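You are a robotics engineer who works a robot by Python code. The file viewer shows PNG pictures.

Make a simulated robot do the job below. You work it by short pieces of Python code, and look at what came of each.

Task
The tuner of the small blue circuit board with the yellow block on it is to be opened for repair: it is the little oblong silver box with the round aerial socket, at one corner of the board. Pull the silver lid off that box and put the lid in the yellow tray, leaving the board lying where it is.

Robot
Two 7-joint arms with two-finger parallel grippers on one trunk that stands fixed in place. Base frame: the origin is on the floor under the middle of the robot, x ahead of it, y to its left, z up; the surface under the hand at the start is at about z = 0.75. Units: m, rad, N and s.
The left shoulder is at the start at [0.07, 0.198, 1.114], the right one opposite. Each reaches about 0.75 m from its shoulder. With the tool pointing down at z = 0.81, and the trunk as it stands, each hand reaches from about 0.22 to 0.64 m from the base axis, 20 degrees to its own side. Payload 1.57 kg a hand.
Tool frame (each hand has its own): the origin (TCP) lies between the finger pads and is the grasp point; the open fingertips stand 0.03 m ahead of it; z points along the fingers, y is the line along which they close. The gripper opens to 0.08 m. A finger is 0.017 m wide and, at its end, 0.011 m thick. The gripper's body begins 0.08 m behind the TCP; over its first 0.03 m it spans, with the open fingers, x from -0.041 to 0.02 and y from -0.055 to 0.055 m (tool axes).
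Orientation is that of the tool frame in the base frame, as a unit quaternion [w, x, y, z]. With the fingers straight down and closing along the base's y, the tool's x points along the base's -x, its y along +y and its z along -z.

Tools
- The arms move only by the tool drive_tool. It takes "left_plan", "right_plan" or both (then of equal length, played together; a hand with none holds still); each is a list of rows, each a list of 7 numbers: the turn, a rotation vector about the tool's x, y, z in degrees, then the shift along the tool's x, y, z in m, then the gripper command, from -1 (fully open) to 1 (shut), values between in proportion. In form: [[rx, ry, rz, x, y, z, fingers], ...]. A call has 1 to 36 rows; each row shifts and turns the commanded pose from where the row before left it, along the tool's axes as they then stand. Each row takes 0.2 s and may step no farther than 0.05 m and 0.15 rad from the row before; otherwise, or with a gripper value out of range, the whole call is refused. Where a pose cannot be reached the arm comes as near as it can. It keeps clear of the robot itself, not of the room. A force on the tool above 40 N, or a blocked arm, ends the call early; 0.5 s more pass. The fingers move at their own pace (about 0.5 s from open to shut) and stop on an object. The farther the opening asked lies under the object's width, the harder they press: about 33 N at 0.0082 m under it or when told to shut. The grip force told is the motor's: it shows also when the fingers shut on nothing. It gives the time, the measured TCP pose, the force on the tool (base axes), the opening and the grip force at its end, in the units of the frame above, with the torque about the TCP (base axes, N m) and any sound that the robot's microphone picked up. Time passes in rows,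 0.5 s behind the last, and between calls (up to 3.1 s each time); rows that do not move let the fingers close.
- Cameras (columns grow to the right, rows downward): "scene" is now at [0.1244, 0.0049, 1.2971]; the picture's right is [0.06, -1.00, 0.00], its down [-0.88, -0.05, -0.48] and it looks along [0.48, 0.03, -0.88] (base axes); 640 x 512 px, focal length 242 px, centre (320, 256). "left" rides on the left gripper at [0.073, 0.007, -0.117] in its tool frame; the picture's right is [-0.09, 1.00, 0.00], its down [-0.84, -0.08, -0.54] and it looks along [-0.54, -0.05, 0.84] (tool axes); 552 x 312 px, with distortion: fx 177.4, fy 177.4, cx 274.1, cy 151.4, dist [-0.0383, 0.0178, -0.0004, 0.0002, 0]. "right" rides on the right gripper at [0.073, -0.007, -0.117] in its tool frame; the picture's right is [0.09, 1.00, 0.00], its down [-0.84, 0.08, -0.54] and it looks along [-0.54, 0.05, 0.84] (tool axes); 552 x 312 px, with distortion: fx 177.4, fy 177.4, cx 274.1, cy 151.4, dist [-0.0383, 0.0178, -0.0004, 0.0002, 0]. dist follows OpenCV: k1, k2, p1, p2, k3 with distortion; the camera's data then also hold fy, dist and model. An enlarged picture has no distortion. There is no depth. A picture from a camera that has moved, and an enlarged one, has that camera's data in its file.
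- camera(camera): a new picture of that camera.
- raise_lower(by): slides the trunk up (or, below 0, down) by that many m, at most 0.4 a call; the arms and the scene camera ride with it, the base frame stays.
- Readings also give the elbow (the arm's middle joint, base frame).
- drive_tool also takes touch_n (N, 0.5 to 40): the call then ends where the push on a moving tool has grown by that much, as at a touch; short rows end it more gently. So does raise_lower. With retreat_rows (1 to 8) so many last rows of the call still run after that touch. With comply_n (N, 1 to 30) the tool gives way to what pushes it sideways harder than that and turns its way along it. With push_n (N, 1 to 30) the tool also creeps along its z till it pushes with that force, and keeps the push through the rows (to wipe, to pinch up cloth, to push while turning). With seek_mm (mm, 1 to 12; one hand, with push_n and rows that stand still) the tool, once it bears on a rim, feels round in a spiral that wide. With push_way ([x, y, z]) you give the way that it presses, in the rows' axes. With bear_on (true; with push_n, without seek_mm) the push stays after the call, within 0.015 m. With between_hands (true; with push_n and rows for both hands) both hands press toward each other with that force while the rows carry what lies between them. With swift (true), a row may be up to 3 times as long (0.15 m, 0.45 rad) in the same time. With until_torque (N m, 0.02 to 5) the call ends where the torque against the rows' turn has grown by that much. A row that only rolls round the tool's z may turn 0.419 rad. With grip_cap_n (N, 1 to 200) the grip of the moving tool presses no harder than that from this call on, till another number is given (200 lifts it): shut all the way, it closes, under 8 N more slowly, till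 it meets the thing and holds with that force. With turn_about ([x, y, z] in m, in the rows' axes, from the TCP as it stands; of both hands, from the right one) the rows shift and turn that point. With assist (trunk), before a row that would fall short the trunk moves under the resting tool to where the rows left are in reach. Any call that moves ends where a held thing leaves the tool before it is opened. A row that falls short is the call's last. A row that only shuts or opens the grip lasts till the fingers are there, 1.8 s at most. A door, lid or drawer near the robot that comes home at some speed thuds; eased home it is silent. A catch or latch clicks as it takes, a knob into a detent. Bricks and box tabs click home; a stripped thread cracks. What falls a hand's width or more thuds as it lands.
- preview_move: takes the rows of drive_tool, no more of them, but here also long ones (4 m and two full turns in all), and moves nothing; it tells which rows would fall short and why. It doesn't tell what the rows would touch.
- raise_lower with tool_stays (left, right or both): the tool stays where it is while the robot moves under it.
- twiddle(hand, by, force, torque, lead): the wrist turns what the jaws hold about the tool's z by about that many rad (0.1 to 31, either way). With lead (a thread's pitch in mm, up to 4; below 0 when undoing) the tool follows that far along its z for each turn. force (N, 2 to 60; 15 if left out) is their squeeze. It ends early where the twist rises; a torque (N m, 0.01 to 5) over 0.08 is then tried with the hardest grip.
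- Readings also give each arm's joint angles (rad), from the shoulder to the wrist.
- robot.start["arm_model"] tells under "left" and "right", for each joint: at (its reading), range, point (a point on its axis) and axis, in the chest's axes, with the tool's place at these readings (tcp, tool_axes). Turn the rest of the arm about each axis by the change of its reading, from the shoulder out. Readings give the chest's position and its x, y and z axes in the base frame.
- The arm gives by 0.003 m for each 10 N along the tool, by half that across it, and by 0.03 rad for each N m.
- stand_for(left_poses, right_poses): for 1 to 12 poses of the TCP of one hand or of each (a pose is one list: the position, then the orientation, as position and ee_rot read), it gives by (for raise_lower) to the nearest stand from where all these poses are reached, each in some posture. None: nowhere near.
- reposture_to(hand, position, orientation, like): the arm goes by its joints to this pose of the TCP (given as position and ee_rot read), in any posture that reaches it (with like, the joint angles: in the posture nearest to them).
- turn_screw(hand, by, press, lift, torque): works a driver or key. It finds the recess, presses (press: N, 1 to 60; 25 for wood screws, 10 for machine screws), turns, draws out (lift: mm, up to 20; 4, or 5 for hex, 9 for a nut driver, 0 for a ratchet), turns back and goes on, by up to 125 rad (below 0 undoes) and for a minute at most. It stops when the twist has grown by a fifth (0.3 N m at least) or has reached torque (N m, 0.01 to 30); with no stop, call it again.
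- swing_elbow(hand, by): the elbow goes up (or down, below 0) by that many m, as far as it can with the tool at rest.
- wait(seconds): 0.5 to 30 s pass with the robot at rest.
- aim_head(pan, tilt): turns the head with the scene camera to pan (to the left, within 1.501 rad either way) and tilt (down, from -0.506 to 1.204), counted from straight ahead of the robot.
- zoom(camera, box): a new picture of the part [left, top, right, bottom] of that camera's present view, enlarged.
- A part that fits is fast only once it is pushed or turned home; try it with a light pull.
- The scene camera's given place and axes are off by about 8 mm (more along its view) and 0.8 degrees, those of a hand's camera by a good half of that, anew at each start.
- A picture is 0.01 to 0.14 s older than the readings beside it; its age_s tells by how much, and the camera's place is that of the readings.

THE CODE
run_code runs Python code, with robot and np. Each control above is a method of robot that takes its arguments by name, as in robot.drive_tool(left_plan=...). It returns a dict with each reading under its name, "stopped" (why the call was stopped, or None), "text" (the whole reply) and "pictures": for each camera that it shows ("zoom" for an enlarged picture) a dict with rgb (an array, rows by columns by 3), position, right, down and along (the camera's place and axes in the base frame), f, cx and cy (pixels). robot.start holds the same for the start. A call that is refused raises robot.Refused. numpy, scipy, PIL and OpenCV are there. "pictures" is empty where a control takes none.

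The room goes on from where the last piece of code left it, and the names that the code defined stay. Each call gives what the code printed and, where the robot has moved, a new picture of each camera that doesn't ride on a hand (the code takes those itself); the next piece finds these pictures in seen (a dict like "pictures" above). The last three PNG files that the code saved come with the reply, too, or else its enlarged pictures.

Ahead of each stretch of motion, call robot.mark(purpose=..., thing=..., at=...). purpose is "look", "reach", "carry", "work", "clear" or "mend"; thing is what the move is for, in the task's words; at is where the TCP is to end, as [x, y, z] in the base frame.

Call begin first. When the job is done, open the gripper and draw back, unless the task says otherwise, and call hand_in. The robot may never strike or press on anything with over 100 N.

Request:
begin()

```text
The code runs in /workdir/runs/start0.
time: 0.0
left_position: [0.4736, 0.2623, 1.0079]
left_ee_rot: [-0.001, 0.001, 1.0, 0.0]
left_wrist_force: [0.8, -0.3, 0.1]
left_torque: [0.02, 0.01, -0.02]
left_width: 0.08
left_grip_force: 0.0
left_joint angles: [1.379, 0.969, -0.983, 1.819, 1.566, -2.011, 0.815]
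left_elbow: [0.2305, 0.3915, 1.0999]
right_position: [0.5313, -0.0982, 0.9979]
right_ee_rot: [0.0, -0.001, 1.0, -0.001]
right_wrist_force: [0.3, -0.4, 0.5]
right_torque: [0.0, -0.01, -0.03]
right_width: 0.0798
right_grip_force: 0.1
right_joint angles: [1.422, 0.363, -1.04, 1.424, 1.342, -2.014, 0.97]
right_elbow: [0.3093, -0.2658, 1.091]
trunk travel left (down, up): [-0.687, 0.253]
chest position: [0.0031, -0.0001, 1.1139]
chest axes: [[1.0, -0.0002, -0.0031], [0.0002, 1.0, -0.0006], [0.0031, 0.0006, 1.0]]
head pan, tilt: [0.058, 1.066]
at 0 s; pictures: scene
```

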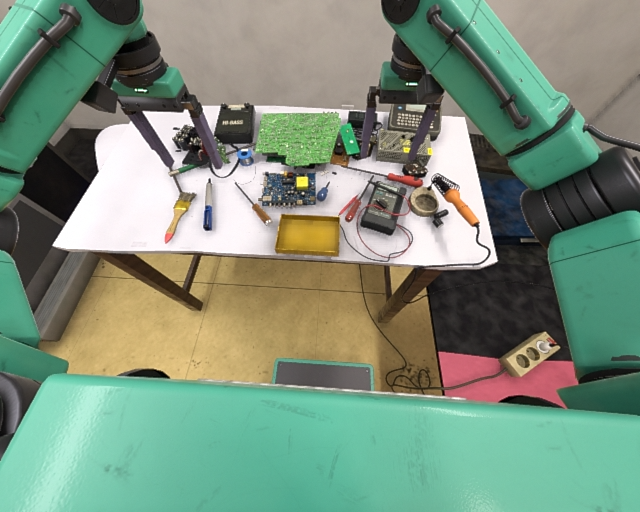

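```python
from PIL import Image
import numpy as np
print(robot.start.keys())
def save(p,name):
    Image.fromarray(np.asarray(p['rgb']).astype(np.uint8)).save(name)
z=robot.zoom(camera='scene',box=[240,155,346,240]); Z1=z['pictures']['zoom']; save(Z1,'z1.png')
print({k:v for k,v in Z1.items() if k!='rgb'}, Z1['rgb'].shape)
l=robot.camera(camera='left')['pictures']['left']; save(l,'l.png')
r=robot.camera(camera='right')['pictures']['right']; save(r,'r.png')
print({k:v for k,v in l.items() if k!='rgb'})
print({k:v for k,v in r.items() if k!='rgb'})
print(robot.start['arm_model'])
```

```text
dict_keys(['stopped', 'text', 'time', 'left_position', 'left_ee_rot', 'left_wrist_force', 'left_torque', 'left_width', 'left_grip_force', 'left_joint angles', 'left_elbow', 'right_position', 'right_ee_rot', 'right_wrist_force', 'right_torque', 'right_width', 'right_grip_force', 'right_joint angles', 'right_elbow', 'trunk travel left (down, up)', 'chest position', 'chest axes', 'head pan, tilt', 'pictures', 'arm_model'])
{'position': array([0.1244, 0.0049, 1.2971]), 'right': array([ 5.770e-02, -9.983e-01,  5.000e-04]), 'down': array([-0.8757, -0.0509, -0.4801]), 'along': array([ 0.4794,  0.0273, -0.8772]), 'f': 1455.1, 'cx': 482.6, 'cy': 608.4, 'age_s': 0.038} (512, 640, 3)
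{'position': array([0.4002, 0.2683, 1.1253]), 'right': array([9.300e-02, 9.957e-01, 5.000e-04]), 'down': array([ 0.8384, -0.0786,  0.5394]), 'along': array([ 0.5371, -0.0498, -0.8421]), 'f': 177.4, 'cx': 274.1, 'cy': 151.4, 'fy': 177.4, 'dist': array([-0.0383,  0.0178, -0.0004,  0.0002,  0.    ]), 'model': 'radial', 'age_s': 0.033}
{'position': array([ 0.4581, -0.1046,  1.1149]), 'right': array([-0.0943,  0.9955, -0.0011]), 'down': array([0.8368, 0.0798, 0.5416]), 'along': array([ 0.5392,  0.0502, -0.8407]), 'f': 177.4, 'cx': 274.1, 'cy': 151.4, 'fy': 177.4, 'dist': array([-0.0383,  0.0178, -0.0004,  0.0002,  0.    ]), 'model': 'radial', 'age_s': 0.029}
{'left': {'at': [1.37846, 0.96866, -0.98314, 1.81846, 1.56504, -2.01079, 0.81559], 'range': [[-1.15192, 2.96706], [-0.40143, 2.56563], [-2.56563, 2.56563], [0.03491, 2.51327], [-2.86234, 2.86234], [-2.00713, 2.00713], [-3.00197, 3.00197]], 'point': [[0.0665, 0.1328, 0.0006], [0.0665, 0.1976, 0.0006], [0.1082, 0.2594, -0.0073], [0.2271, 0.3905, -0.0143], [0.3038, 0.3493, 0.0248], [0.4654, 0.2608, 0.1081], [0.4657, 0.2608, 0.0531]], 'axis': [[0.0, -1.0, -0.0006], [0.188, -0.0006, 0.9822], [-0.5563, -0.8242, 0.106], [0.2922, -0.3135, -0.9035], [-0.6178, 0.6593, -0.4286], [-0.7283, -0.6852, -0.0043], [-0.0051, -0.0008, 1.0]], 'slides': [False, False, False, False, False, False, False], 'tcp': [0.4665, 0.261, -0.1019], 'tool_axes': [[-1.0, 0.0003, -0.0051], [0.0003, 1.0, 0.0008], [0.0051, 0.0008, -1.0]]}, 'right': {'at': [1.42262, 0.36285, -1.04091, 1.42454, 1.34181, -2.01376, 0.97128], 'range': [[-1.15192, 2.96706], [-0.40143, 2.56563], [-2.56563, 2.56563], [0.03491, 2.51327], [-2.86234, 2.86234], [-2.00713, 2.00713], [-3.00197, 3.00197]], 'point': [[0.0665, -0.1342, 0.0004], [0.0665, -0.1991, 0.0004], [0.1358, -0.2257, -0.0098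], [0.3081, -0.2653, -0.0207], [0.3783, -0.2103, 0.0131], [0.524, -0.098, 0.097], [0.5243, -0.098, 0.042]], 'axis': [[0.0, -1.0, -0.0006], [-0.1445, 0.0006, -0.9895], [0.925, -0.3549, -0.1353], [-0.0528, -0.473, 0.8795], [0.507, 0.746, 0.4317], [0.8259, -0.5638, 0.0044], [0.0056, 0.0003, -1.0]], 'slides': [False, False, False, False, False, False, False], 'tcp': [0.5252, -0.0979, -0.113], 'tool_axes': [[-1.0, -0.0005, -0.0056], [-0.0005, 1.0, 0.0003], [0.0056, 0.0003, -1.0]]}}
at 0 s; pictures: z1.png, l.png, r.png
```

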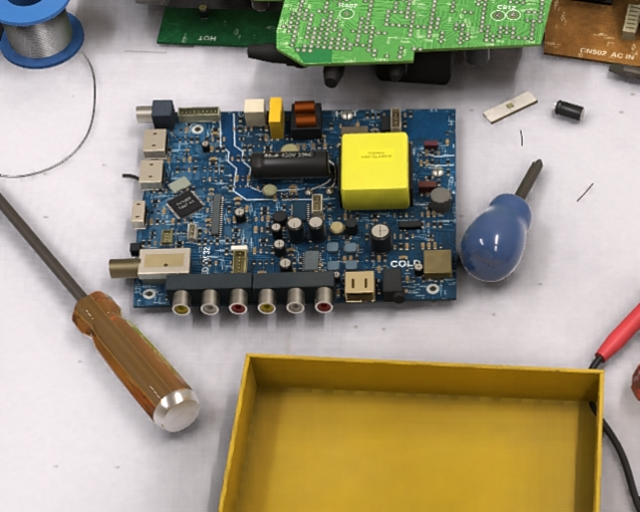

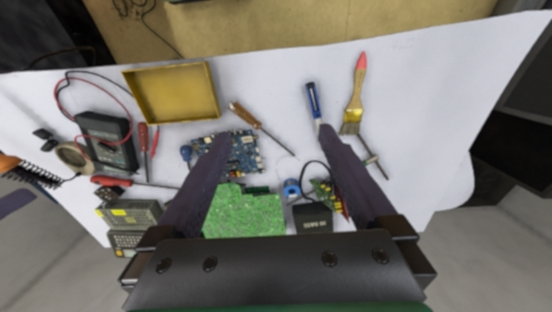

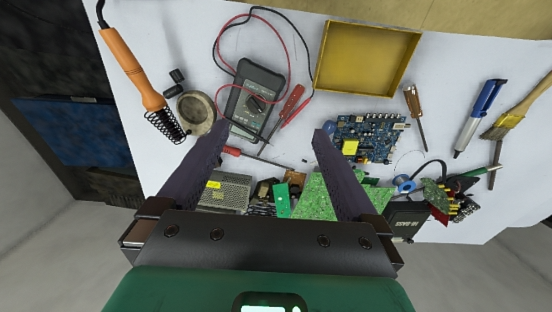

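```python
def zoom(cam,box,name=None):
    p=robot.zoom(camera=cam,box=box)['pictures']['zoom']
    if name: save(p,name)
    return p
Zs=zoom('scene',[252,186,282,210],'zs.png')
Zr=zoom('right',[370,105,430,150],'zr.png')
Zl=zoom('left',[220,115,280,160],'zl.png')
for p in (Zs,Zr,Zl): print({k:v for k,v in p.items() if k!='rgb'}, p['rgb'].shape)
```

```text
{'position': array([0.1244, 0.0049, 1.2971]), 'right': array([ 5.770e-02, -9.983e-01,  5.000e-04]), 'down': array([-0.8757, -0.0509, -0.4801]), 'along': array([ 0.4794,  0.0273, -0.8772]), 'f': 3865.2, 'cx': 1168.0, 'cy': 1184.0, 'age_s': 0.038} (512, 640, 3)
{'position': array([ 0.4581, -0.1046,  1.1149]), 'right': array([-0.0943,  0.9955, -0.0011]), 'down': array([0.8368, 0.0798, 0.5416]), 'along': array([ 0.5392,  0.0502, -0.8407]), 'f': 1214.6, 'cx': -599.7, 'cy': 323.6, 'age_s': 0.029} (315, 552, 3)
{'position': array([0.4002, 0.2683, 1.1253]), 'right': array([9.300e-02, 9.957e-01, 5.000e-04]), 'down': array([ 0.8384, -0.0786,  0.5394]), 'along': array([ 0.5371, -0.0498, -0.8421]), 'f': 1235.1, 'cx': 444.6, 'cy': 254.5, 'age_s': 0.033} (315, 552, 3)
at 0 s; pictures: zs.png, zr.png, zl.png
```

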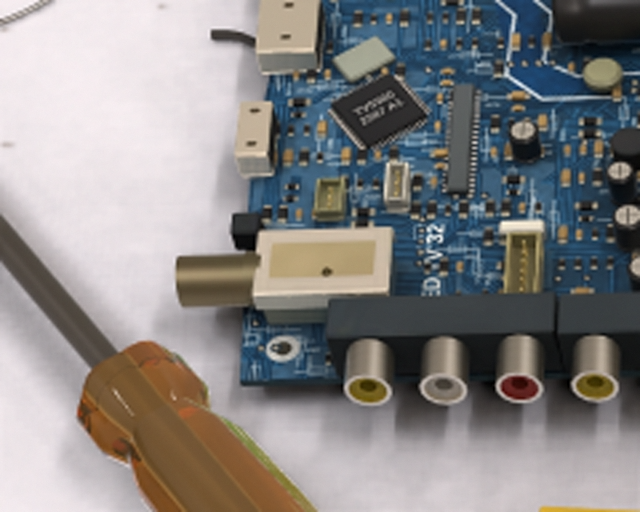

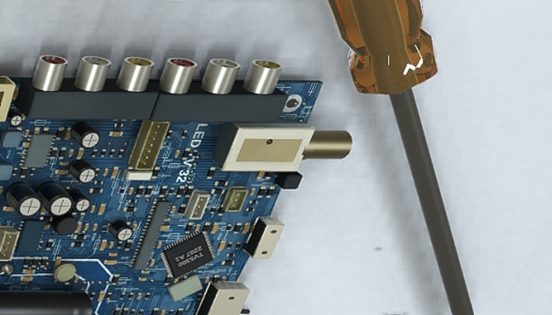

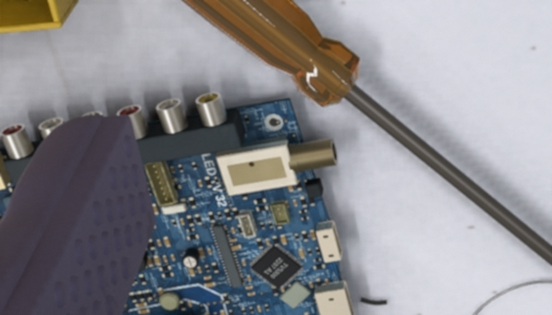

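```python
def ray(p,u,v):
    d=np.array(p['along'])+np.array(p['right'])*(u-p['cx'])/p['f']+np.array(p['down'])*(v-p['cy'])/p['f']
    return np.array(p['position']),d/np.linalg.norm(d)
def tri(obs):
    A=np.zeros((3,3));b=np.zeros(3);R=[]
    for p,u,v in obs:
        o,d=ray(p,u,v);M=np.eye(3)-np.outer(d,d);A+=M;b+=M@o;R.append((o,M))
    x=np.linalg.solve(A,b)
    return x,[round(float(np.linalg.norm(M@(x-o))),4) for o,M in R]
def onz(p,u,v,z):
    o,d=ray(p,u,v);return o+d*(z-o[2])/d[2]
def proj(p,X):
    d=np.array(X)-np.array(p['position']);w=d@p['along']
    return np.array([p['cx']+p['f']*(d@p['right'])/w,p['cy']+p['f']*(d@p['down'])/w])
np.set_printoptions(precision=4,suppress=True)
print('dot',tri([(Zs,327,271),(Zr,269,142),(Zl,252,164)]))
print('hole',tri([(Zs,283,348),(Zr,292,104),(Zl,274,122)]))
for a in ([(Zs,327,271),(Zr,269,142)],[(Zs,327,271),(Zl,252,164)],[(Zr,269,142),(Zl,252,164)]): print(tri(a))
def crop(p,box,s,name):
    im=Image.fromarray(np.asarray(p['rgb']).astype(np.uint8)).crop(box)
    im.resize((im.width*s,im.height*s),Image.BICUBIC).save(name)
crop(Zs,(160,160,460,400),3,'a.png');crop(Zr,(190,70,370,210),5,'b.png');crop(Zl,(180,90,360,230),5,'c.png')
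```

```text
dot (array([0.5925, 0.1846, 0.7614]), [0.0033, 0.0017, 0.0021])
hole (array([0.5822, 0.1927, 0.7523]), [0.0031, 0.0014, 0.0022])
(array([0.591 , 0.1818, 0.7655]), [0.0021, 0.0021])
(array([0.5921, 0.185 , 0.7633]), [0.0026, 0.0026])
(array([0.5921, 0.1854, 0.7584]), [0.0, 0.0])
at 0 s; pictures: a.png, b.png, c.png
```

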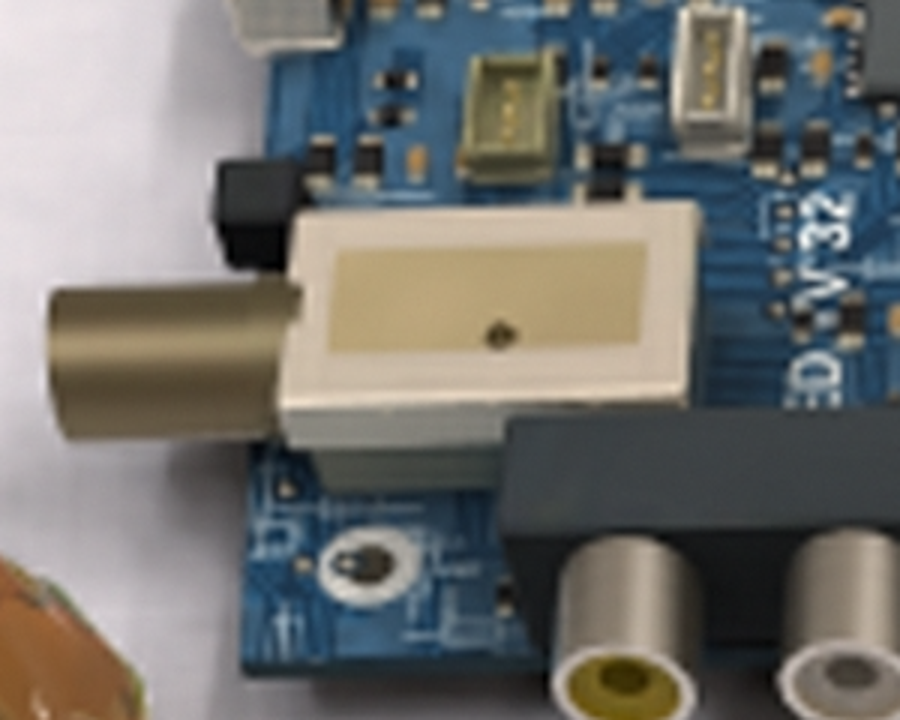

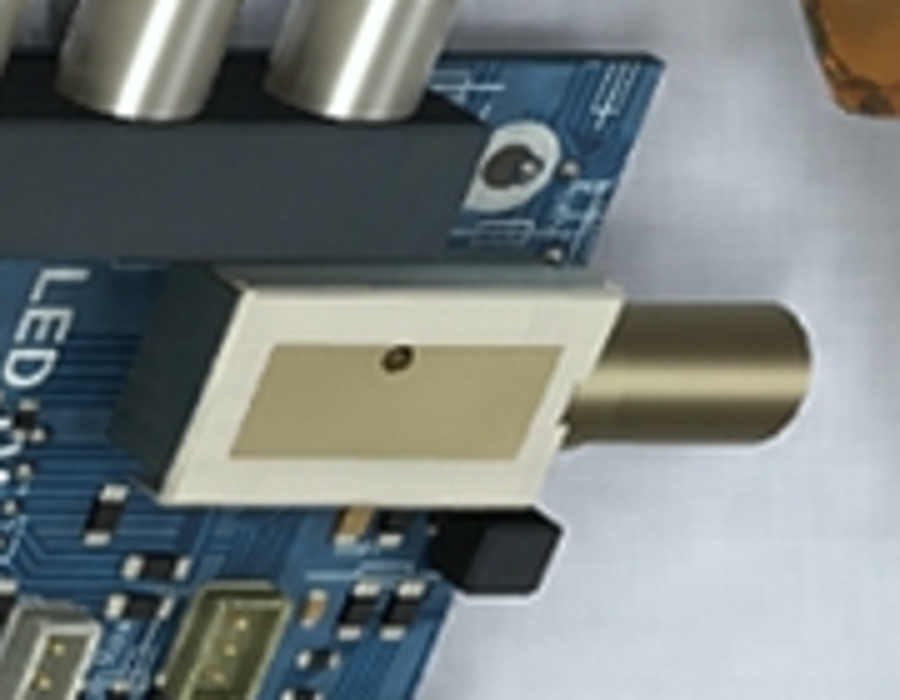

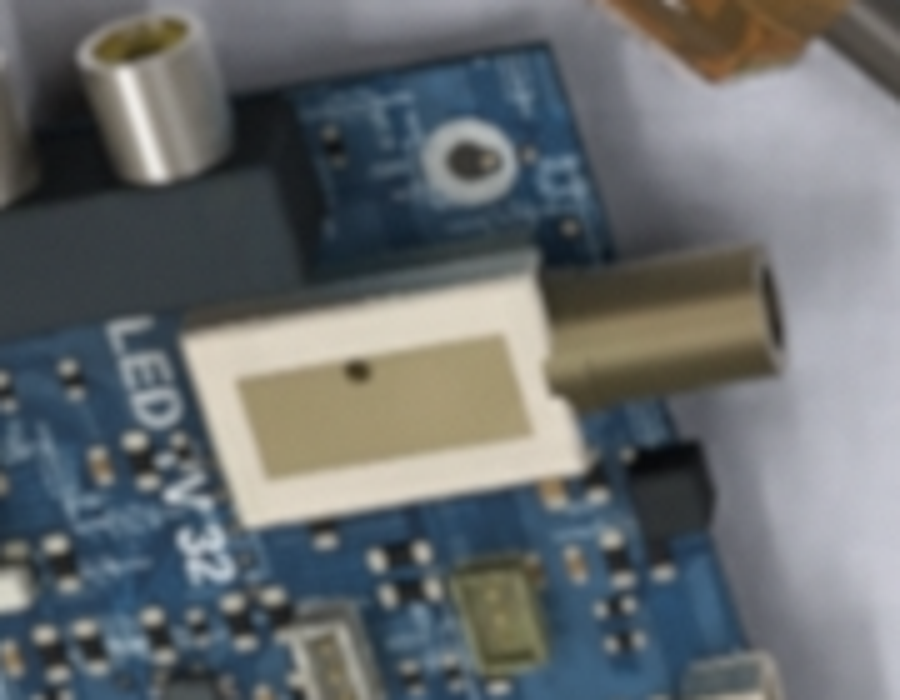

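```python
S=lambda u,v:(Zs,160+u/3,160+v/3)
Rr=lambda u,v:(Zr,190+u/5,70+v/5)
L=lambda u,v:(Zl,180+u/5,90+v/5)
pts={'lid FL':[S(297,210),Rr(535,505),L(587,467)],
'lid FR':[S(697,200),Rr(160,500),L(246,528)],
'lid NR':[S(688,398),Rr(241,288),L(183,335)],
'lid NL':[S(280,408),Rr(620,293),L(537,272)],
'dot':[S(501,335),Rr(398,358),L(358,371)],
'rca NL':[S(500,537),Rr(490,125),L(272,166)],
'rca FL':[S(510,420),Rr(440,255),L(305,283)],
'hole':[S(370,565),Rr(511,167),L(468,162)],
'board NL':[S(243,660),Rr(663,60),L(548,45)],
}
for k,o in pts.items(): print(k,tri(o),tri(o[1:]))
Zr2=zoom('right',[320,95,420,175],'a.png')
Zs2=zoom('scene',[255,165,325,215],'b.png')
Zs3=zoom('scene',[200,100,400,270],'c.png')
```

```text
lid FL (array([0.6014, 0.1985, 0.7613]), [0.0034, 0.0018, 0.0022]) (array([0.601 , 0.1994, 0.7582]), [0.0, 0.0])
lid FR (array([0.6037, 0.1745, 0.7611]), [0.0035, 0.002, 0.002]) (array([0.6033, 0.1753, 0.7581]), [0.0003, 0.0003])
lid NR (array([0.589 , 0.173 , 0.7606]), [0.0032, 0.0017, 0.0021]) (array([0.5886, 0.1738, 0.7578]), [0.0001, 0.0001])
lid NL (array([0.587 , 0.1973, 0.7602]), [0.0032, 0.0016, 0.0022]) (array([0.5866, 0.1982, 0.7572]), [0.0001, 0.0001])
dot (array([0.5923, 0.1845, 0.7616]), [0.0032, 0.0018, 0.002]) (array([0.5919, 0.1853, 0.7587]), [0.0001, 0.0001])
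rca NL (array([0.5763, 0.1818, 0.7624]), [0.003, 0.0015, 0.002]) (array([0.5759, 0.1826, 0.7597]), [0.0, 0.0])
rca FL (array([0.5847, 0.1825, 0.763 ]), [0.0031, 0.0016, 0.002]) (array([0.5843, 0.1833, 0.7602]), [0.0, 0.0])
hole (array([0.5821, 0.1926, 0.7524]), [0.003, 0.0015, 0.0021]) (array([0.5817, 0.1935, 0.7496]), [0.0001, 0.0001])
board NL (array([0.5745, 0.1992, 0.7519]), [0.0032, 0.0016, 0.0023]) (array([0.5741, 0.2001, 0.7488]), [0.0002, 0.0002])
at 0 s; pictures: a.png, b.png, c.png
```

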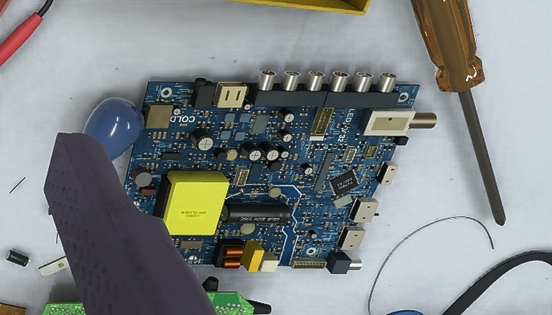

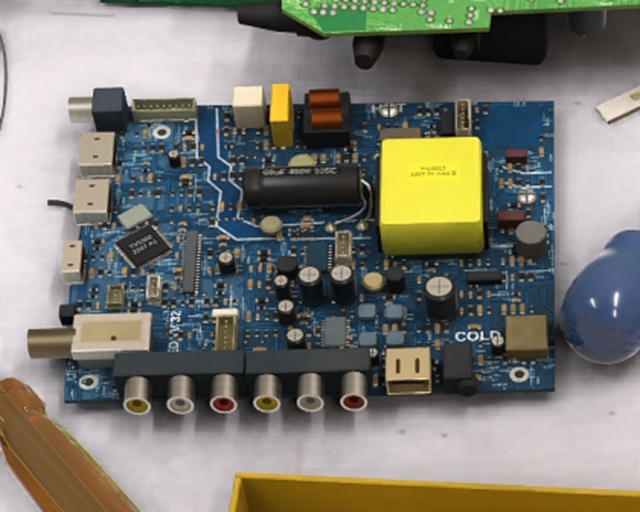

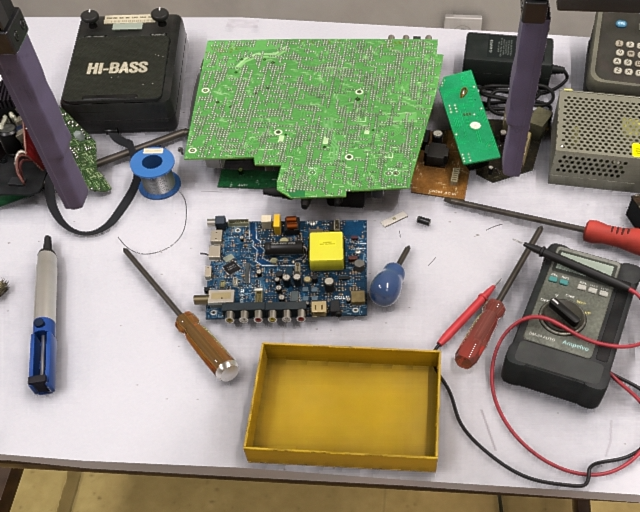

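```python
Fl1=zoom('left',[180,105,272,157],'a.png')
Fl2=zoom('left',[285,100,377,152],'b.png')
Fs=zoom('scene',[140,110,246,195],'c.png')
from scipy.spatial.transform import Rotation as Rot
def Rq(q): return Rot.from_quat([q[1],q[2],q[3],q[0]]).as_matrix()
def qR(R):
    q=Rot.from_matrix(R).as_quat(); return [q[3],q[0],q[1],q[2]]
st=robot.start
pl=np.array(st['left_position']);Rl=Rq(st['left_ee_rot'])
for sy,P in ((-1,Fl1),(1,Fl2)):
    for x in (-.0085,.0085):
        for y in (.04,.051):
            X=pl+Rl@np.array([x,sy*y,.03])
            print(sy,x,y,proj(P,X),proj(Fs,X))
```

```text
-1 -0.0085 0.04 [327.848  234.1778] [459.7057 335.6087]
-1 -0.0085 0.051 [261.1233 239.5315] [494.2368 337.0826]
-1 0.0085 0.04 [304.302  138.6395] [445.0331 373.8735]
-1 0.0085 0.051 [233.8755 144.6132] [480.1833 375.4008]
1 -0.0085 0.04 [196.4249 224.1397] [209.9753 324.9489]
1 -0.0085 0.051 [266.564 218.512] [175.8294 323.4914]
1 0.0085 0.04 [201.299  124.1817] [190.852 362.829]
1 0.0085 0.051 [275.5539 117.8834] [156.101  361.3191]
at 0 s; pictures: a.png, b.png, c.png
```

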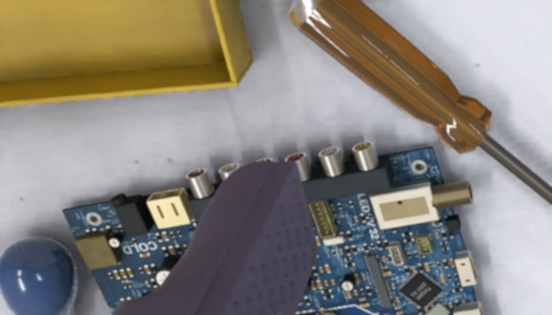

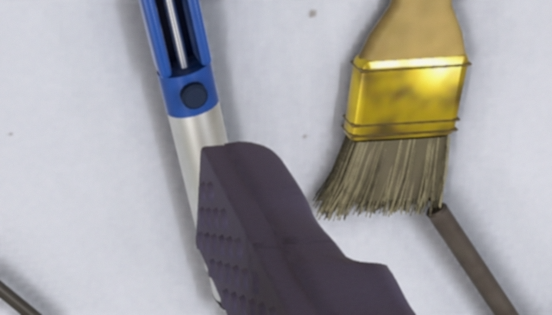

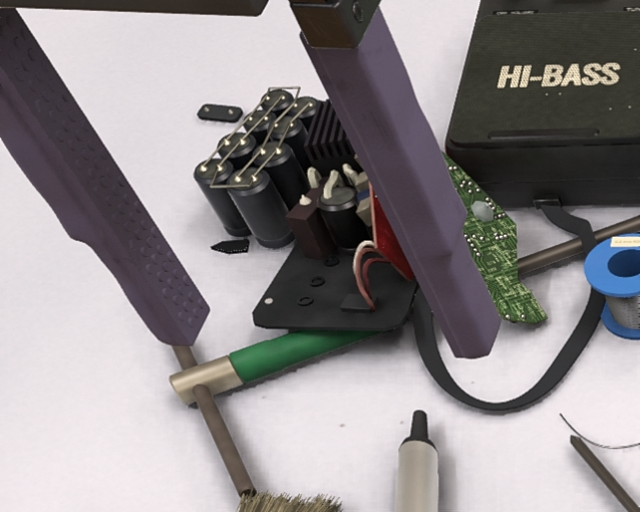

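```python
Br=zoom('right',[335,108,410,166])
crop(Br,(0,0,552,315),3,'a.png')
Bs=zoom('scene',[275,174,315,206]); crop(Bs,(0,0,640,512),2,'b.png')
Fr=zoom('scene',[345,105,445,185]); crop(Fr,(0,0,640,512),2,'c.png')
print(Br['f'],Bs['f'])
```

```text
946.7 3865.2
at 0 s; pictures: a.png, b.png, c.png
```

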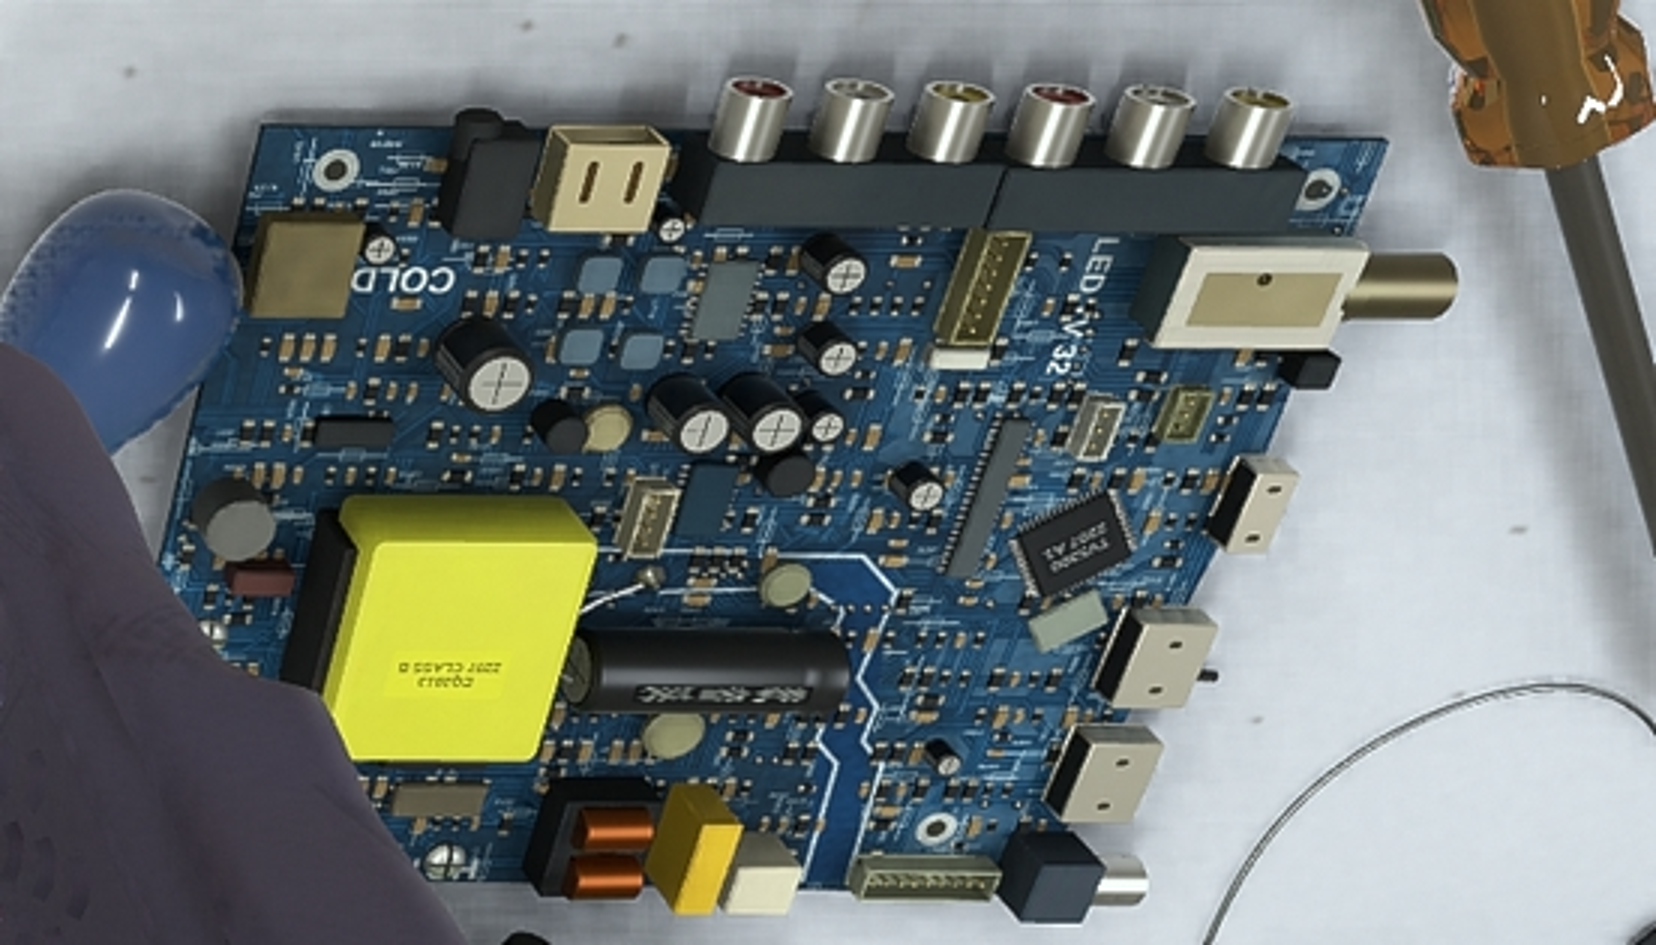

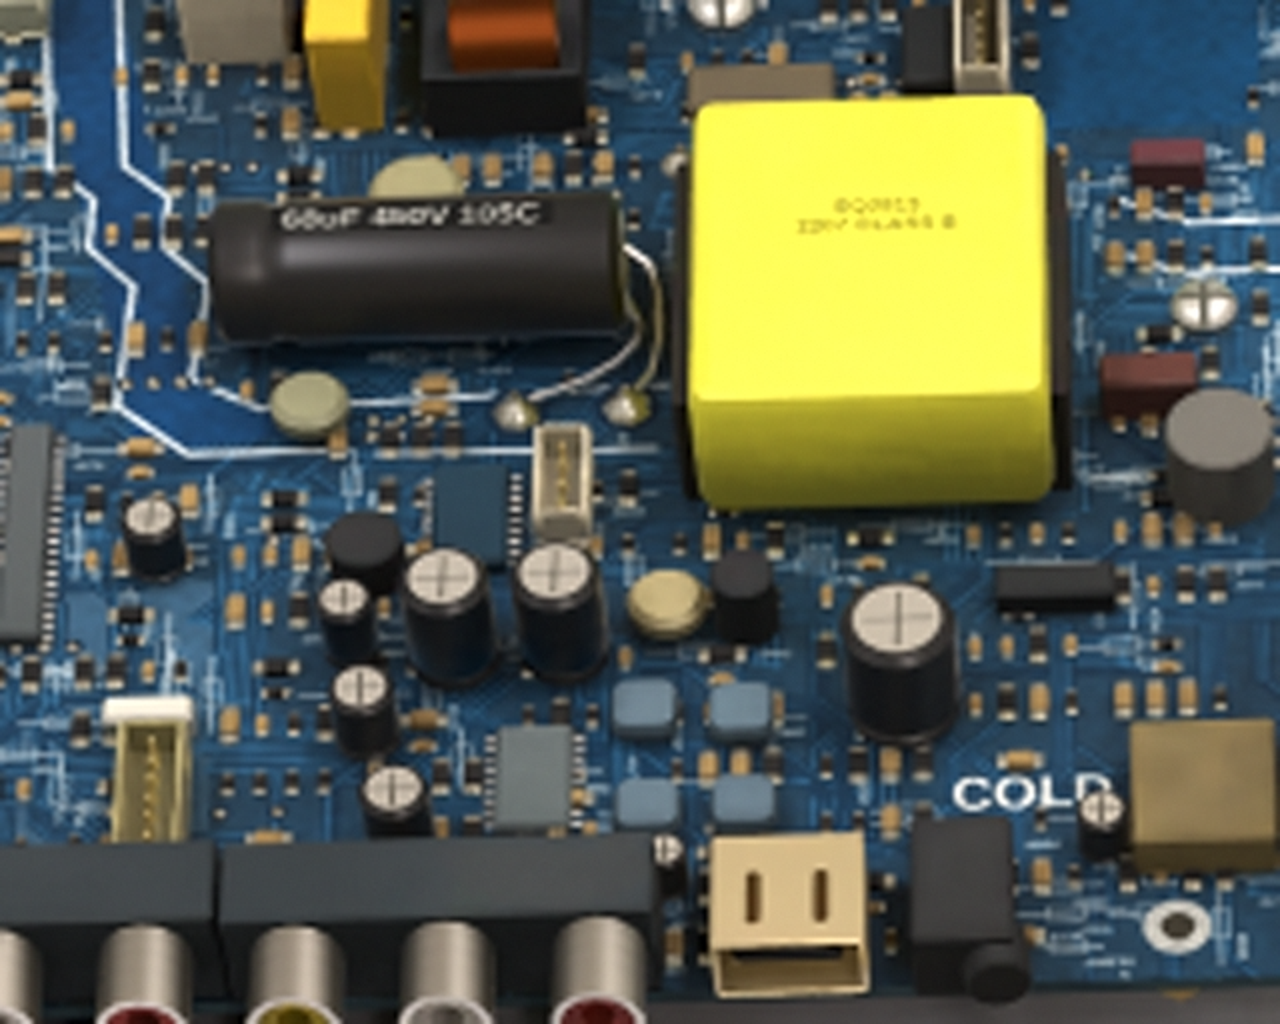

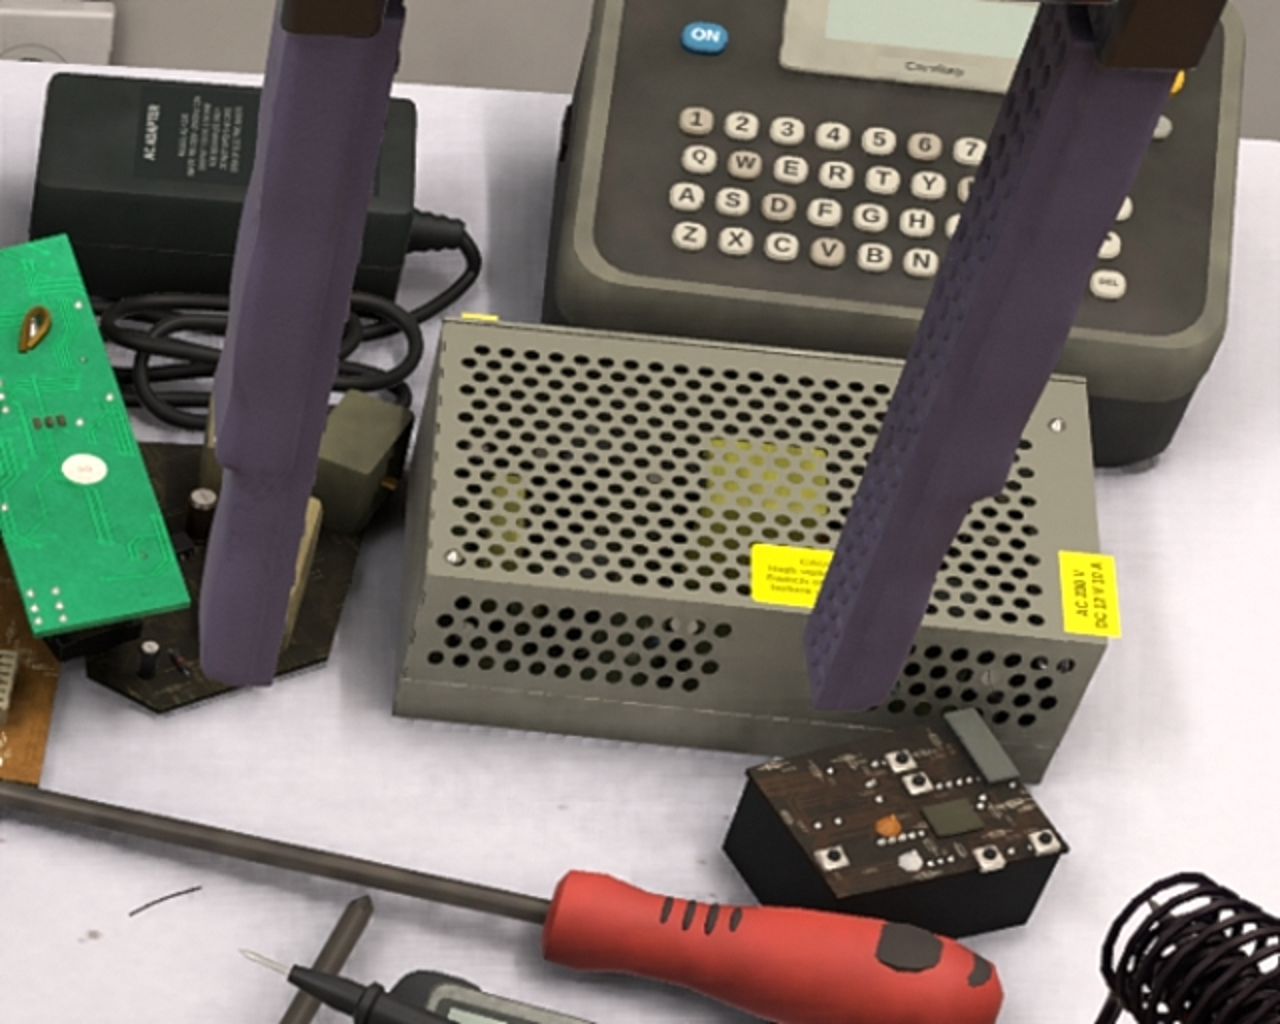

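```python
from scipy.optimize import least_squares
for p in (Z1,Zs,Zs2,Zs3,Fs,Bs,Fr): p['cam']='scene'
for p in (Zl,Fl1,Fl2): p['cam']='left'
for p in (Zr,Zr2,Br): p['cam']='right'
BR=lambda u,v:(Br,u/3,v/3); BS=lambda u,v:(Bs,u/2,v/2)
pts.update({
'hole NR':[BR(337,171),BS(1177,926),(Fl1,93.5,218.5)],
'bigcap':[BR(499,384),BS(899,618)],
'cap1':[BR(704,430),BS(553,574)],
'cap2':[BR(775,430),BS(443,578)],
'cap3':[BR(924,495),BS(151,518),(Fl1,348,286)],
'yel NL':[BR(598,543),BS(692,396)],
'yel NR':[BR(373,540),BS(1049,391)],
'yel FL':[BR(535,763),BS(694,102)],
'screw':[BR(443,862),BS(720,5)],
'board NR':[BR(261,125),(Fl1,63,209),(Zs2,554,391)],
'hole FL':[BR(937,829),(Zs2,161,132)],
'blk FL':[S(218,163),Rr(535,596),L(714,528)],
'blk FR':[S(298,160),Rr(465,594),L(648,540)],
'olive NL':[S(463,160),Rr(288,597),L(537,566)],
'olive NR':[S(549,157),Rr(215,595),L(452,575)],
})
Tl=zoom('left',[110,50,240,135],'a.png');Tl['cam']='left'
Tr=zoom('right',[300,10,440,105],'b.png');Tr['cam']='right'
Ts=zoom('scene',[265,200,350,268],'c.png');Ts['cam']='scene'
```

```text
at 0 s; pictures: a.png, b.png, c.png
```

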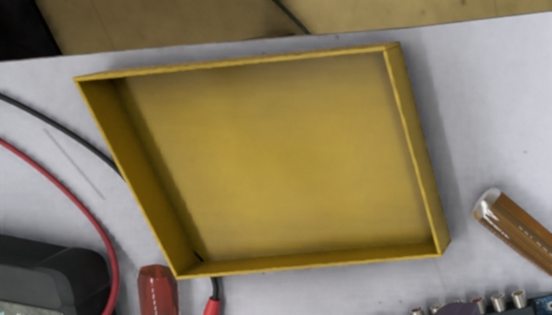

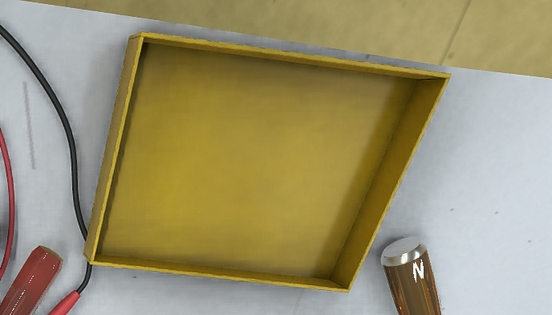

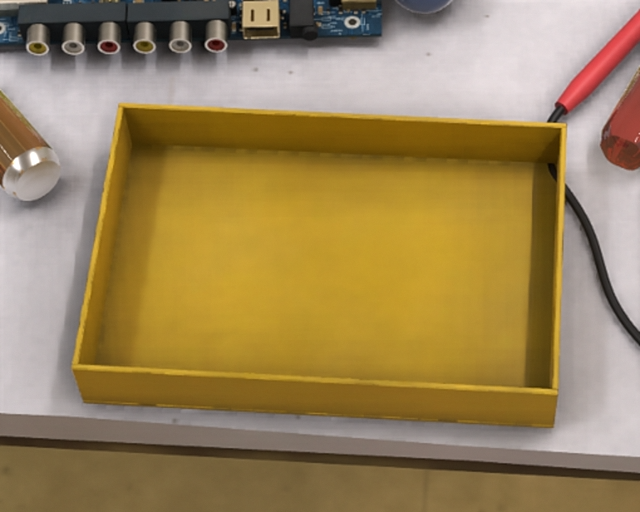

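```python
Fr1=zoom('right',[180,100,272,152],'a.png');Fr1['cam']='right'
Fr2=zoom('right',[280,105,372,157],'b.png');Fr2['cam']='right'
pr=np.array(st['right_position']);Rr0=Rq(st['right_ee_rot'])
for sy,P in ((-1,Fr1),(1,Fr2)):
    for x in (-.0085,.0085):
        for y in (.04,):
            X=pr+Rr0@np.array([x,sy*y,.03])
            print(sy,x,y,proj(P,X),proj(Fr,X)*2)
```

```text
-1 -0.0085 0.04 [304.3314 221.9079] [745.1219 664.3035]
-1 0.0085 0.04 [299.6462 121.3515] [757.2132 739.3294]
1 -0.0085 0.04 [203.6302 232.1241] [232.2374 645.6507]
1 0.0085 0.04 [227.5051 136.4017] [235.5276 720.0058]
at 0 s; pictures: a.png, b.png
```

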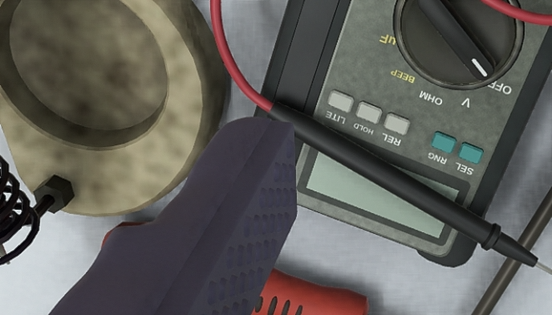

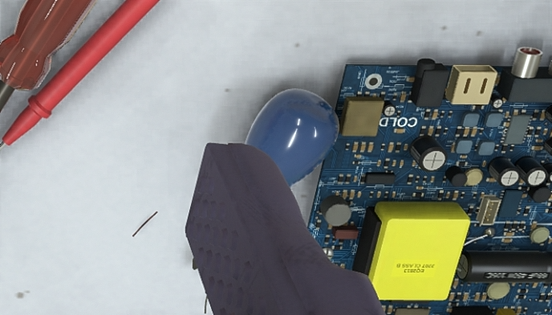

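```python
pts.update({
'tray FL':[(Ts,119,104),(Tl,443,255),(Tr,349,292)],
'tray FR':[(Ts,566,124),(Tl,177,279),(Tr,89,264)],
'tray NL':[(Ts,73,369),(Tl,388,46),(Tr,451,74)],
'tray NR':[(Ts,557,394),(Tl,74,78),(Tr,140,33)],
})
w=.0075
known=[ (Fl1,297,163,pl,Rl,(1,-1)),(Fl2,202,148,pl,Rl,(1,1)),(Fl2,196,238,pl,Rl,(-1,1)),
 (Fr1,293,123,pr,Rr0,(1,-1)),(Fr1,297,210,pr,Rr0,(-1,-1)),(Fr2,207,143,pr,Rr0,(1,1)),(Fr2,186,229,pr,Rr0,(-1,1)),
 (Fs,210,309,pl,Rl,(-1,1)),(Fs,191,346,pl,Rl,(1,1)),(Fs,456,357,pl,Rl,(1,-1)),
 (Fr,402.5,321.5,pr,Rr0,(-1,-1)),(Fr,408,354,pr,Rr0,(1,-1)),(Fr,135.5,342,pr,Rr0,(1,1))]
known=[k+(0.04,) for k in known]
cams=['scene','left','right']
def corr(p,d):
    M=np.array([p['right'],p['down'],p['along']]).T
    M2=M@Rot.from_rotvec(d[3:]).as_matrix()
    q=dict(p);q['position']=np.array(p['position'])+M@d[:3];q['right'],q['down'],q['along']=M2.T
    return q
def BA(pts,known,verbose=True):
    names=list(pts)
    x0=np.concatenate([np.zeros(18),[.0075,0,.03]]+[tri(pts[n])[0] for n in names])
    def res(x):
        D={c:x[6*i:6*i+6] for i,c in enumerate(cams)}
        r=[]
        for c in cams:
            s=1 if c=='scene' else .55
            r+=list(D[c][:3]/(.006*s))+list(D[c][3:]/(np.radians(.6)*s))
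        r+=[(x[18]-.0075)/.001,x[19]/.0005,(x[20]-.03)/.001]
        for i,n in enumerate(names):
            X=x[21+3*i:24+3*i]
            for p,u,v in pts[n]:
                dist=np.linalg.norm(X-p['position'])
                r+=list((proj(corr(p,D[p['cam']]),X)-[u,v])/p['f']*dist/.0004)
        for p,u,v,P,R,(sx,sy),hw in known:
            X=P+R@np.array([sx*x[18],sy*(hw+x[19]),x[20]])
            dist=np.linalg.norm(X-p['position'])
            r+=list((proj(corr(p,D[p['cam']]),X)-[u,v])/p['f']*dist/.0005)
        return np.array(r)
    s=least_squares(res,x0,loss='soft_l1',x_scale=1e-3)
    x=s.x
    D={c:x[6*i:6*i+6] for i,c in enumerate(cams)}
    M={n:x[21+3*i:24+3*i] for i,n in enumerate(names)}
    if verbose:
        print('cost',s.cost,len(s.fun),'max',np.abs(s.fun).max(),x[18:21])
        for c in cams: print(c,D[c][:3],np.degrees(D[c][3:]))
        for n in names: print(n,M[n])
        print(s.fun[-2*len(known):].round(1))
    return D,M
D,M=BA(pts,known)
```

```text
cost 14.483958228147365 199 max 1.8430550012594162 [0.0077 0.0008 0.0301]
scene [-0.004  -0.0027  0.0057] [-0.5559 -0.0828 -0.1991]
left [ 0.0007 -0.003  -0.0002] [-0.0853  0.0002 -0.2109]
right [ 0.0025  0.0009 -0.0061] [-0.0323 -0.058  -0.5015]
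lid FL [0.5967 0.201  0.7619]
lid FR [0.5992 0.1773 0.7616]
lid NR [0.5846 0.1757 0.7611]
lid NL [0.5824 0.1998 0.7609]
dot [0.5877 0.1871 0.7621]
rca NL [0.5718 0.1844 0.763 ]
rca FL [0.5802 0.1851 0.7636]
hole [0.5776 0.1951 0.753 ]
board NL [0.5699 0.2016 0.7525]
hole NR [0.5885 0.0606 0.7535]
bigcap [0.6123 0.0872 0.7654]
cap1 [0.6171 0.1192 0.7637]
cap2 [0.6161 0.1291 0.7636]
cap3 [0.6265 0.1579 0.7584]
yel NL [0.6335 0.1077 0.7695]
yel NR [0.6358 0.0754 0.7702]
yel FL [0.6705 0.1116 0.7694]
screw [0.7005 0.1137 0.753 ]
board NR [0.5838 0.0491 0.752 ]
hole FL [0.6865 0.1893 0.7525]
blk FL [0.6047 0.2082 0.7571]
blk FR [0.6051 0.2035 0.7572]
olive NL [0.6081 0.1947 0.7541]
olive NR [0.608  0.1891 0.755 ]
tray FL [0.5315 0.14   0.7699]
tray FR [ 0.5312 -0.021   0.7717]
tray NL [0.4215 0.1406 0.7692]
tray NR [ 0.4212 -0.0204  0.7713]
[-0.1 -0.6  0.1  0.1  0.5 -0.1 -0.7  0.3 -0.7  0.6  0.4 -0.1  0.5 -1.
 -0.   0.6  1.1 -1.  -0.4 -0.1 -0.6 -1.5 -0.5  0.1  0.9  0.9]
at 0 s; pictures: none, as the robot has not moved
```

```python
C=lambda p:corr(p,D[p['cam']])
Sd_l=zoom('left',[222,90,314,165],'a.png');Sd_l['cam']='left'
Sd_r=zoom('right',[375,78,467,158],'b.png');Sd_r['cam']='right'
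import cv2
def ortho(p,z,xr,yr,res=.0001):
    xs=np.arange(xr[1],xr[0],-res);ys=np.arange(yr[1],yr[0],-res)
    X,Y=np.meshgrid(xs,ys,indexing='ij');q=C(p)
    d=np.stack([X,Y,np.full_like(X,z)],-1)-q['position'];w=d@q['along']
    u=q['cx']+q['f']*(d@q['right'])/w;v=q['cy']+q['f']*(d@q['down'])/w
    return cv2.remap(np.asarray(p['rgb']).astype(np.uint8),(u-.5).astype(np.float32),(v-.5).astype(np.float32),cv2.INTER_CUBIC)
ims=[]
for p in (Sd_l,Sd_r):
    im=ortho(p,.759,(.53,.63),(.165,.245)).copy()
    for k in range(0,1000,100): cv2.line(im,(0,k),(800,k),(255,0,0),1)
    for k in range(50,800,100): cv2.line(im,(k,0),(k,1000),(255,0,0),1)
    ims.append(im)
Image.fromarray(np.hstack(ims)).save('c.png')
for dz in (0,.003,.004,.008):
    print(dz,(proj(C(Zs),M['lid NL']-[0,0,dz])-160)*3)
yaw=np.radians(5.4)
eu=np.array([-np.sin(yaw),np.cos(yaw),0]);ev=np.array([np.cos(yaw),np.sin(yaw),0]);ez=np.array([0,0,1.])
RL=np.array([eu,np.cross(-ez,eu),-ez]).T
print(RL)
lidc=np.mean([M['lid '+k] for k in ('FL','FR','NL','NR')],0);print(lidc)
PL=lidc+eu*.0077+ez*(.03-.003)
def Rtilt(az,th):
    az,th=np.radians([az,th]);h=np.array([np.cos(az),np.sin(az),0])
    z=h*np.sin(th)-ez*np.cos(th);y=np.cross(ez,h);return np.array([np.cross(y,z),y,z]).T
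for az,th in ((30,30),(30,35),(40,35),(30,40),(40,40),(50,40),(40,45),(50,45)):
    RR=Rtilt(az,th);c=np.array([.644,.100,.7697]);PR=c-RR@np.array([.008,0,.03])
    s=robot.stand_for(left_poses=[list(PL)+qR(RL)],right_poses=[list(PR)+qR(RR)])
    print(az,th,s['text'], 'wrist dist',np.linalg.norm((PR-RR[:,2]*.21-[.07,-.198,0])[:2]),(PR-RR[:,2]*.21)[2])
```

```text
0 [279.4392 408.803 ]
0.003 [289.9028 442.7408]
0.004 [293.3729 453.9958]
0.008 [307.1653 498.7302]
[[-0.0941  0.9956 -0.    ]
 [ 0.9956  0.0941 -0.    ]
 [ 0.     -0.     -1.    ]]
[0.5907 0.1885 0.7614]
30 30 by: None wrist dist 0.5338109929197897 0.9815460969082653
30 35 by: -0.1 wrist dist 0.515805079152116 0.9708851021201664
40 35 by: -0.1 wrist dist 0.5195629421386555 0.9708851021201664
30 40 by: -0.1 wrist dist 0.49879725716149353 0.9586929672260471
40 40 by: -0.1 wrist dist 0.503184890538159 0.9586929672260471
50 40 by: -0.1 wrist dist 0.5131025192458595 0.9586929672260471
40 45 by: -0.1 wrist dist 0.4879314206705995 0.9450624817342638
50 45 by: -0.1 wrist dist 0.49923800367847154 0.9450624817342638
at 0 s; pictures: scene, a.png, b.png, c.png
```

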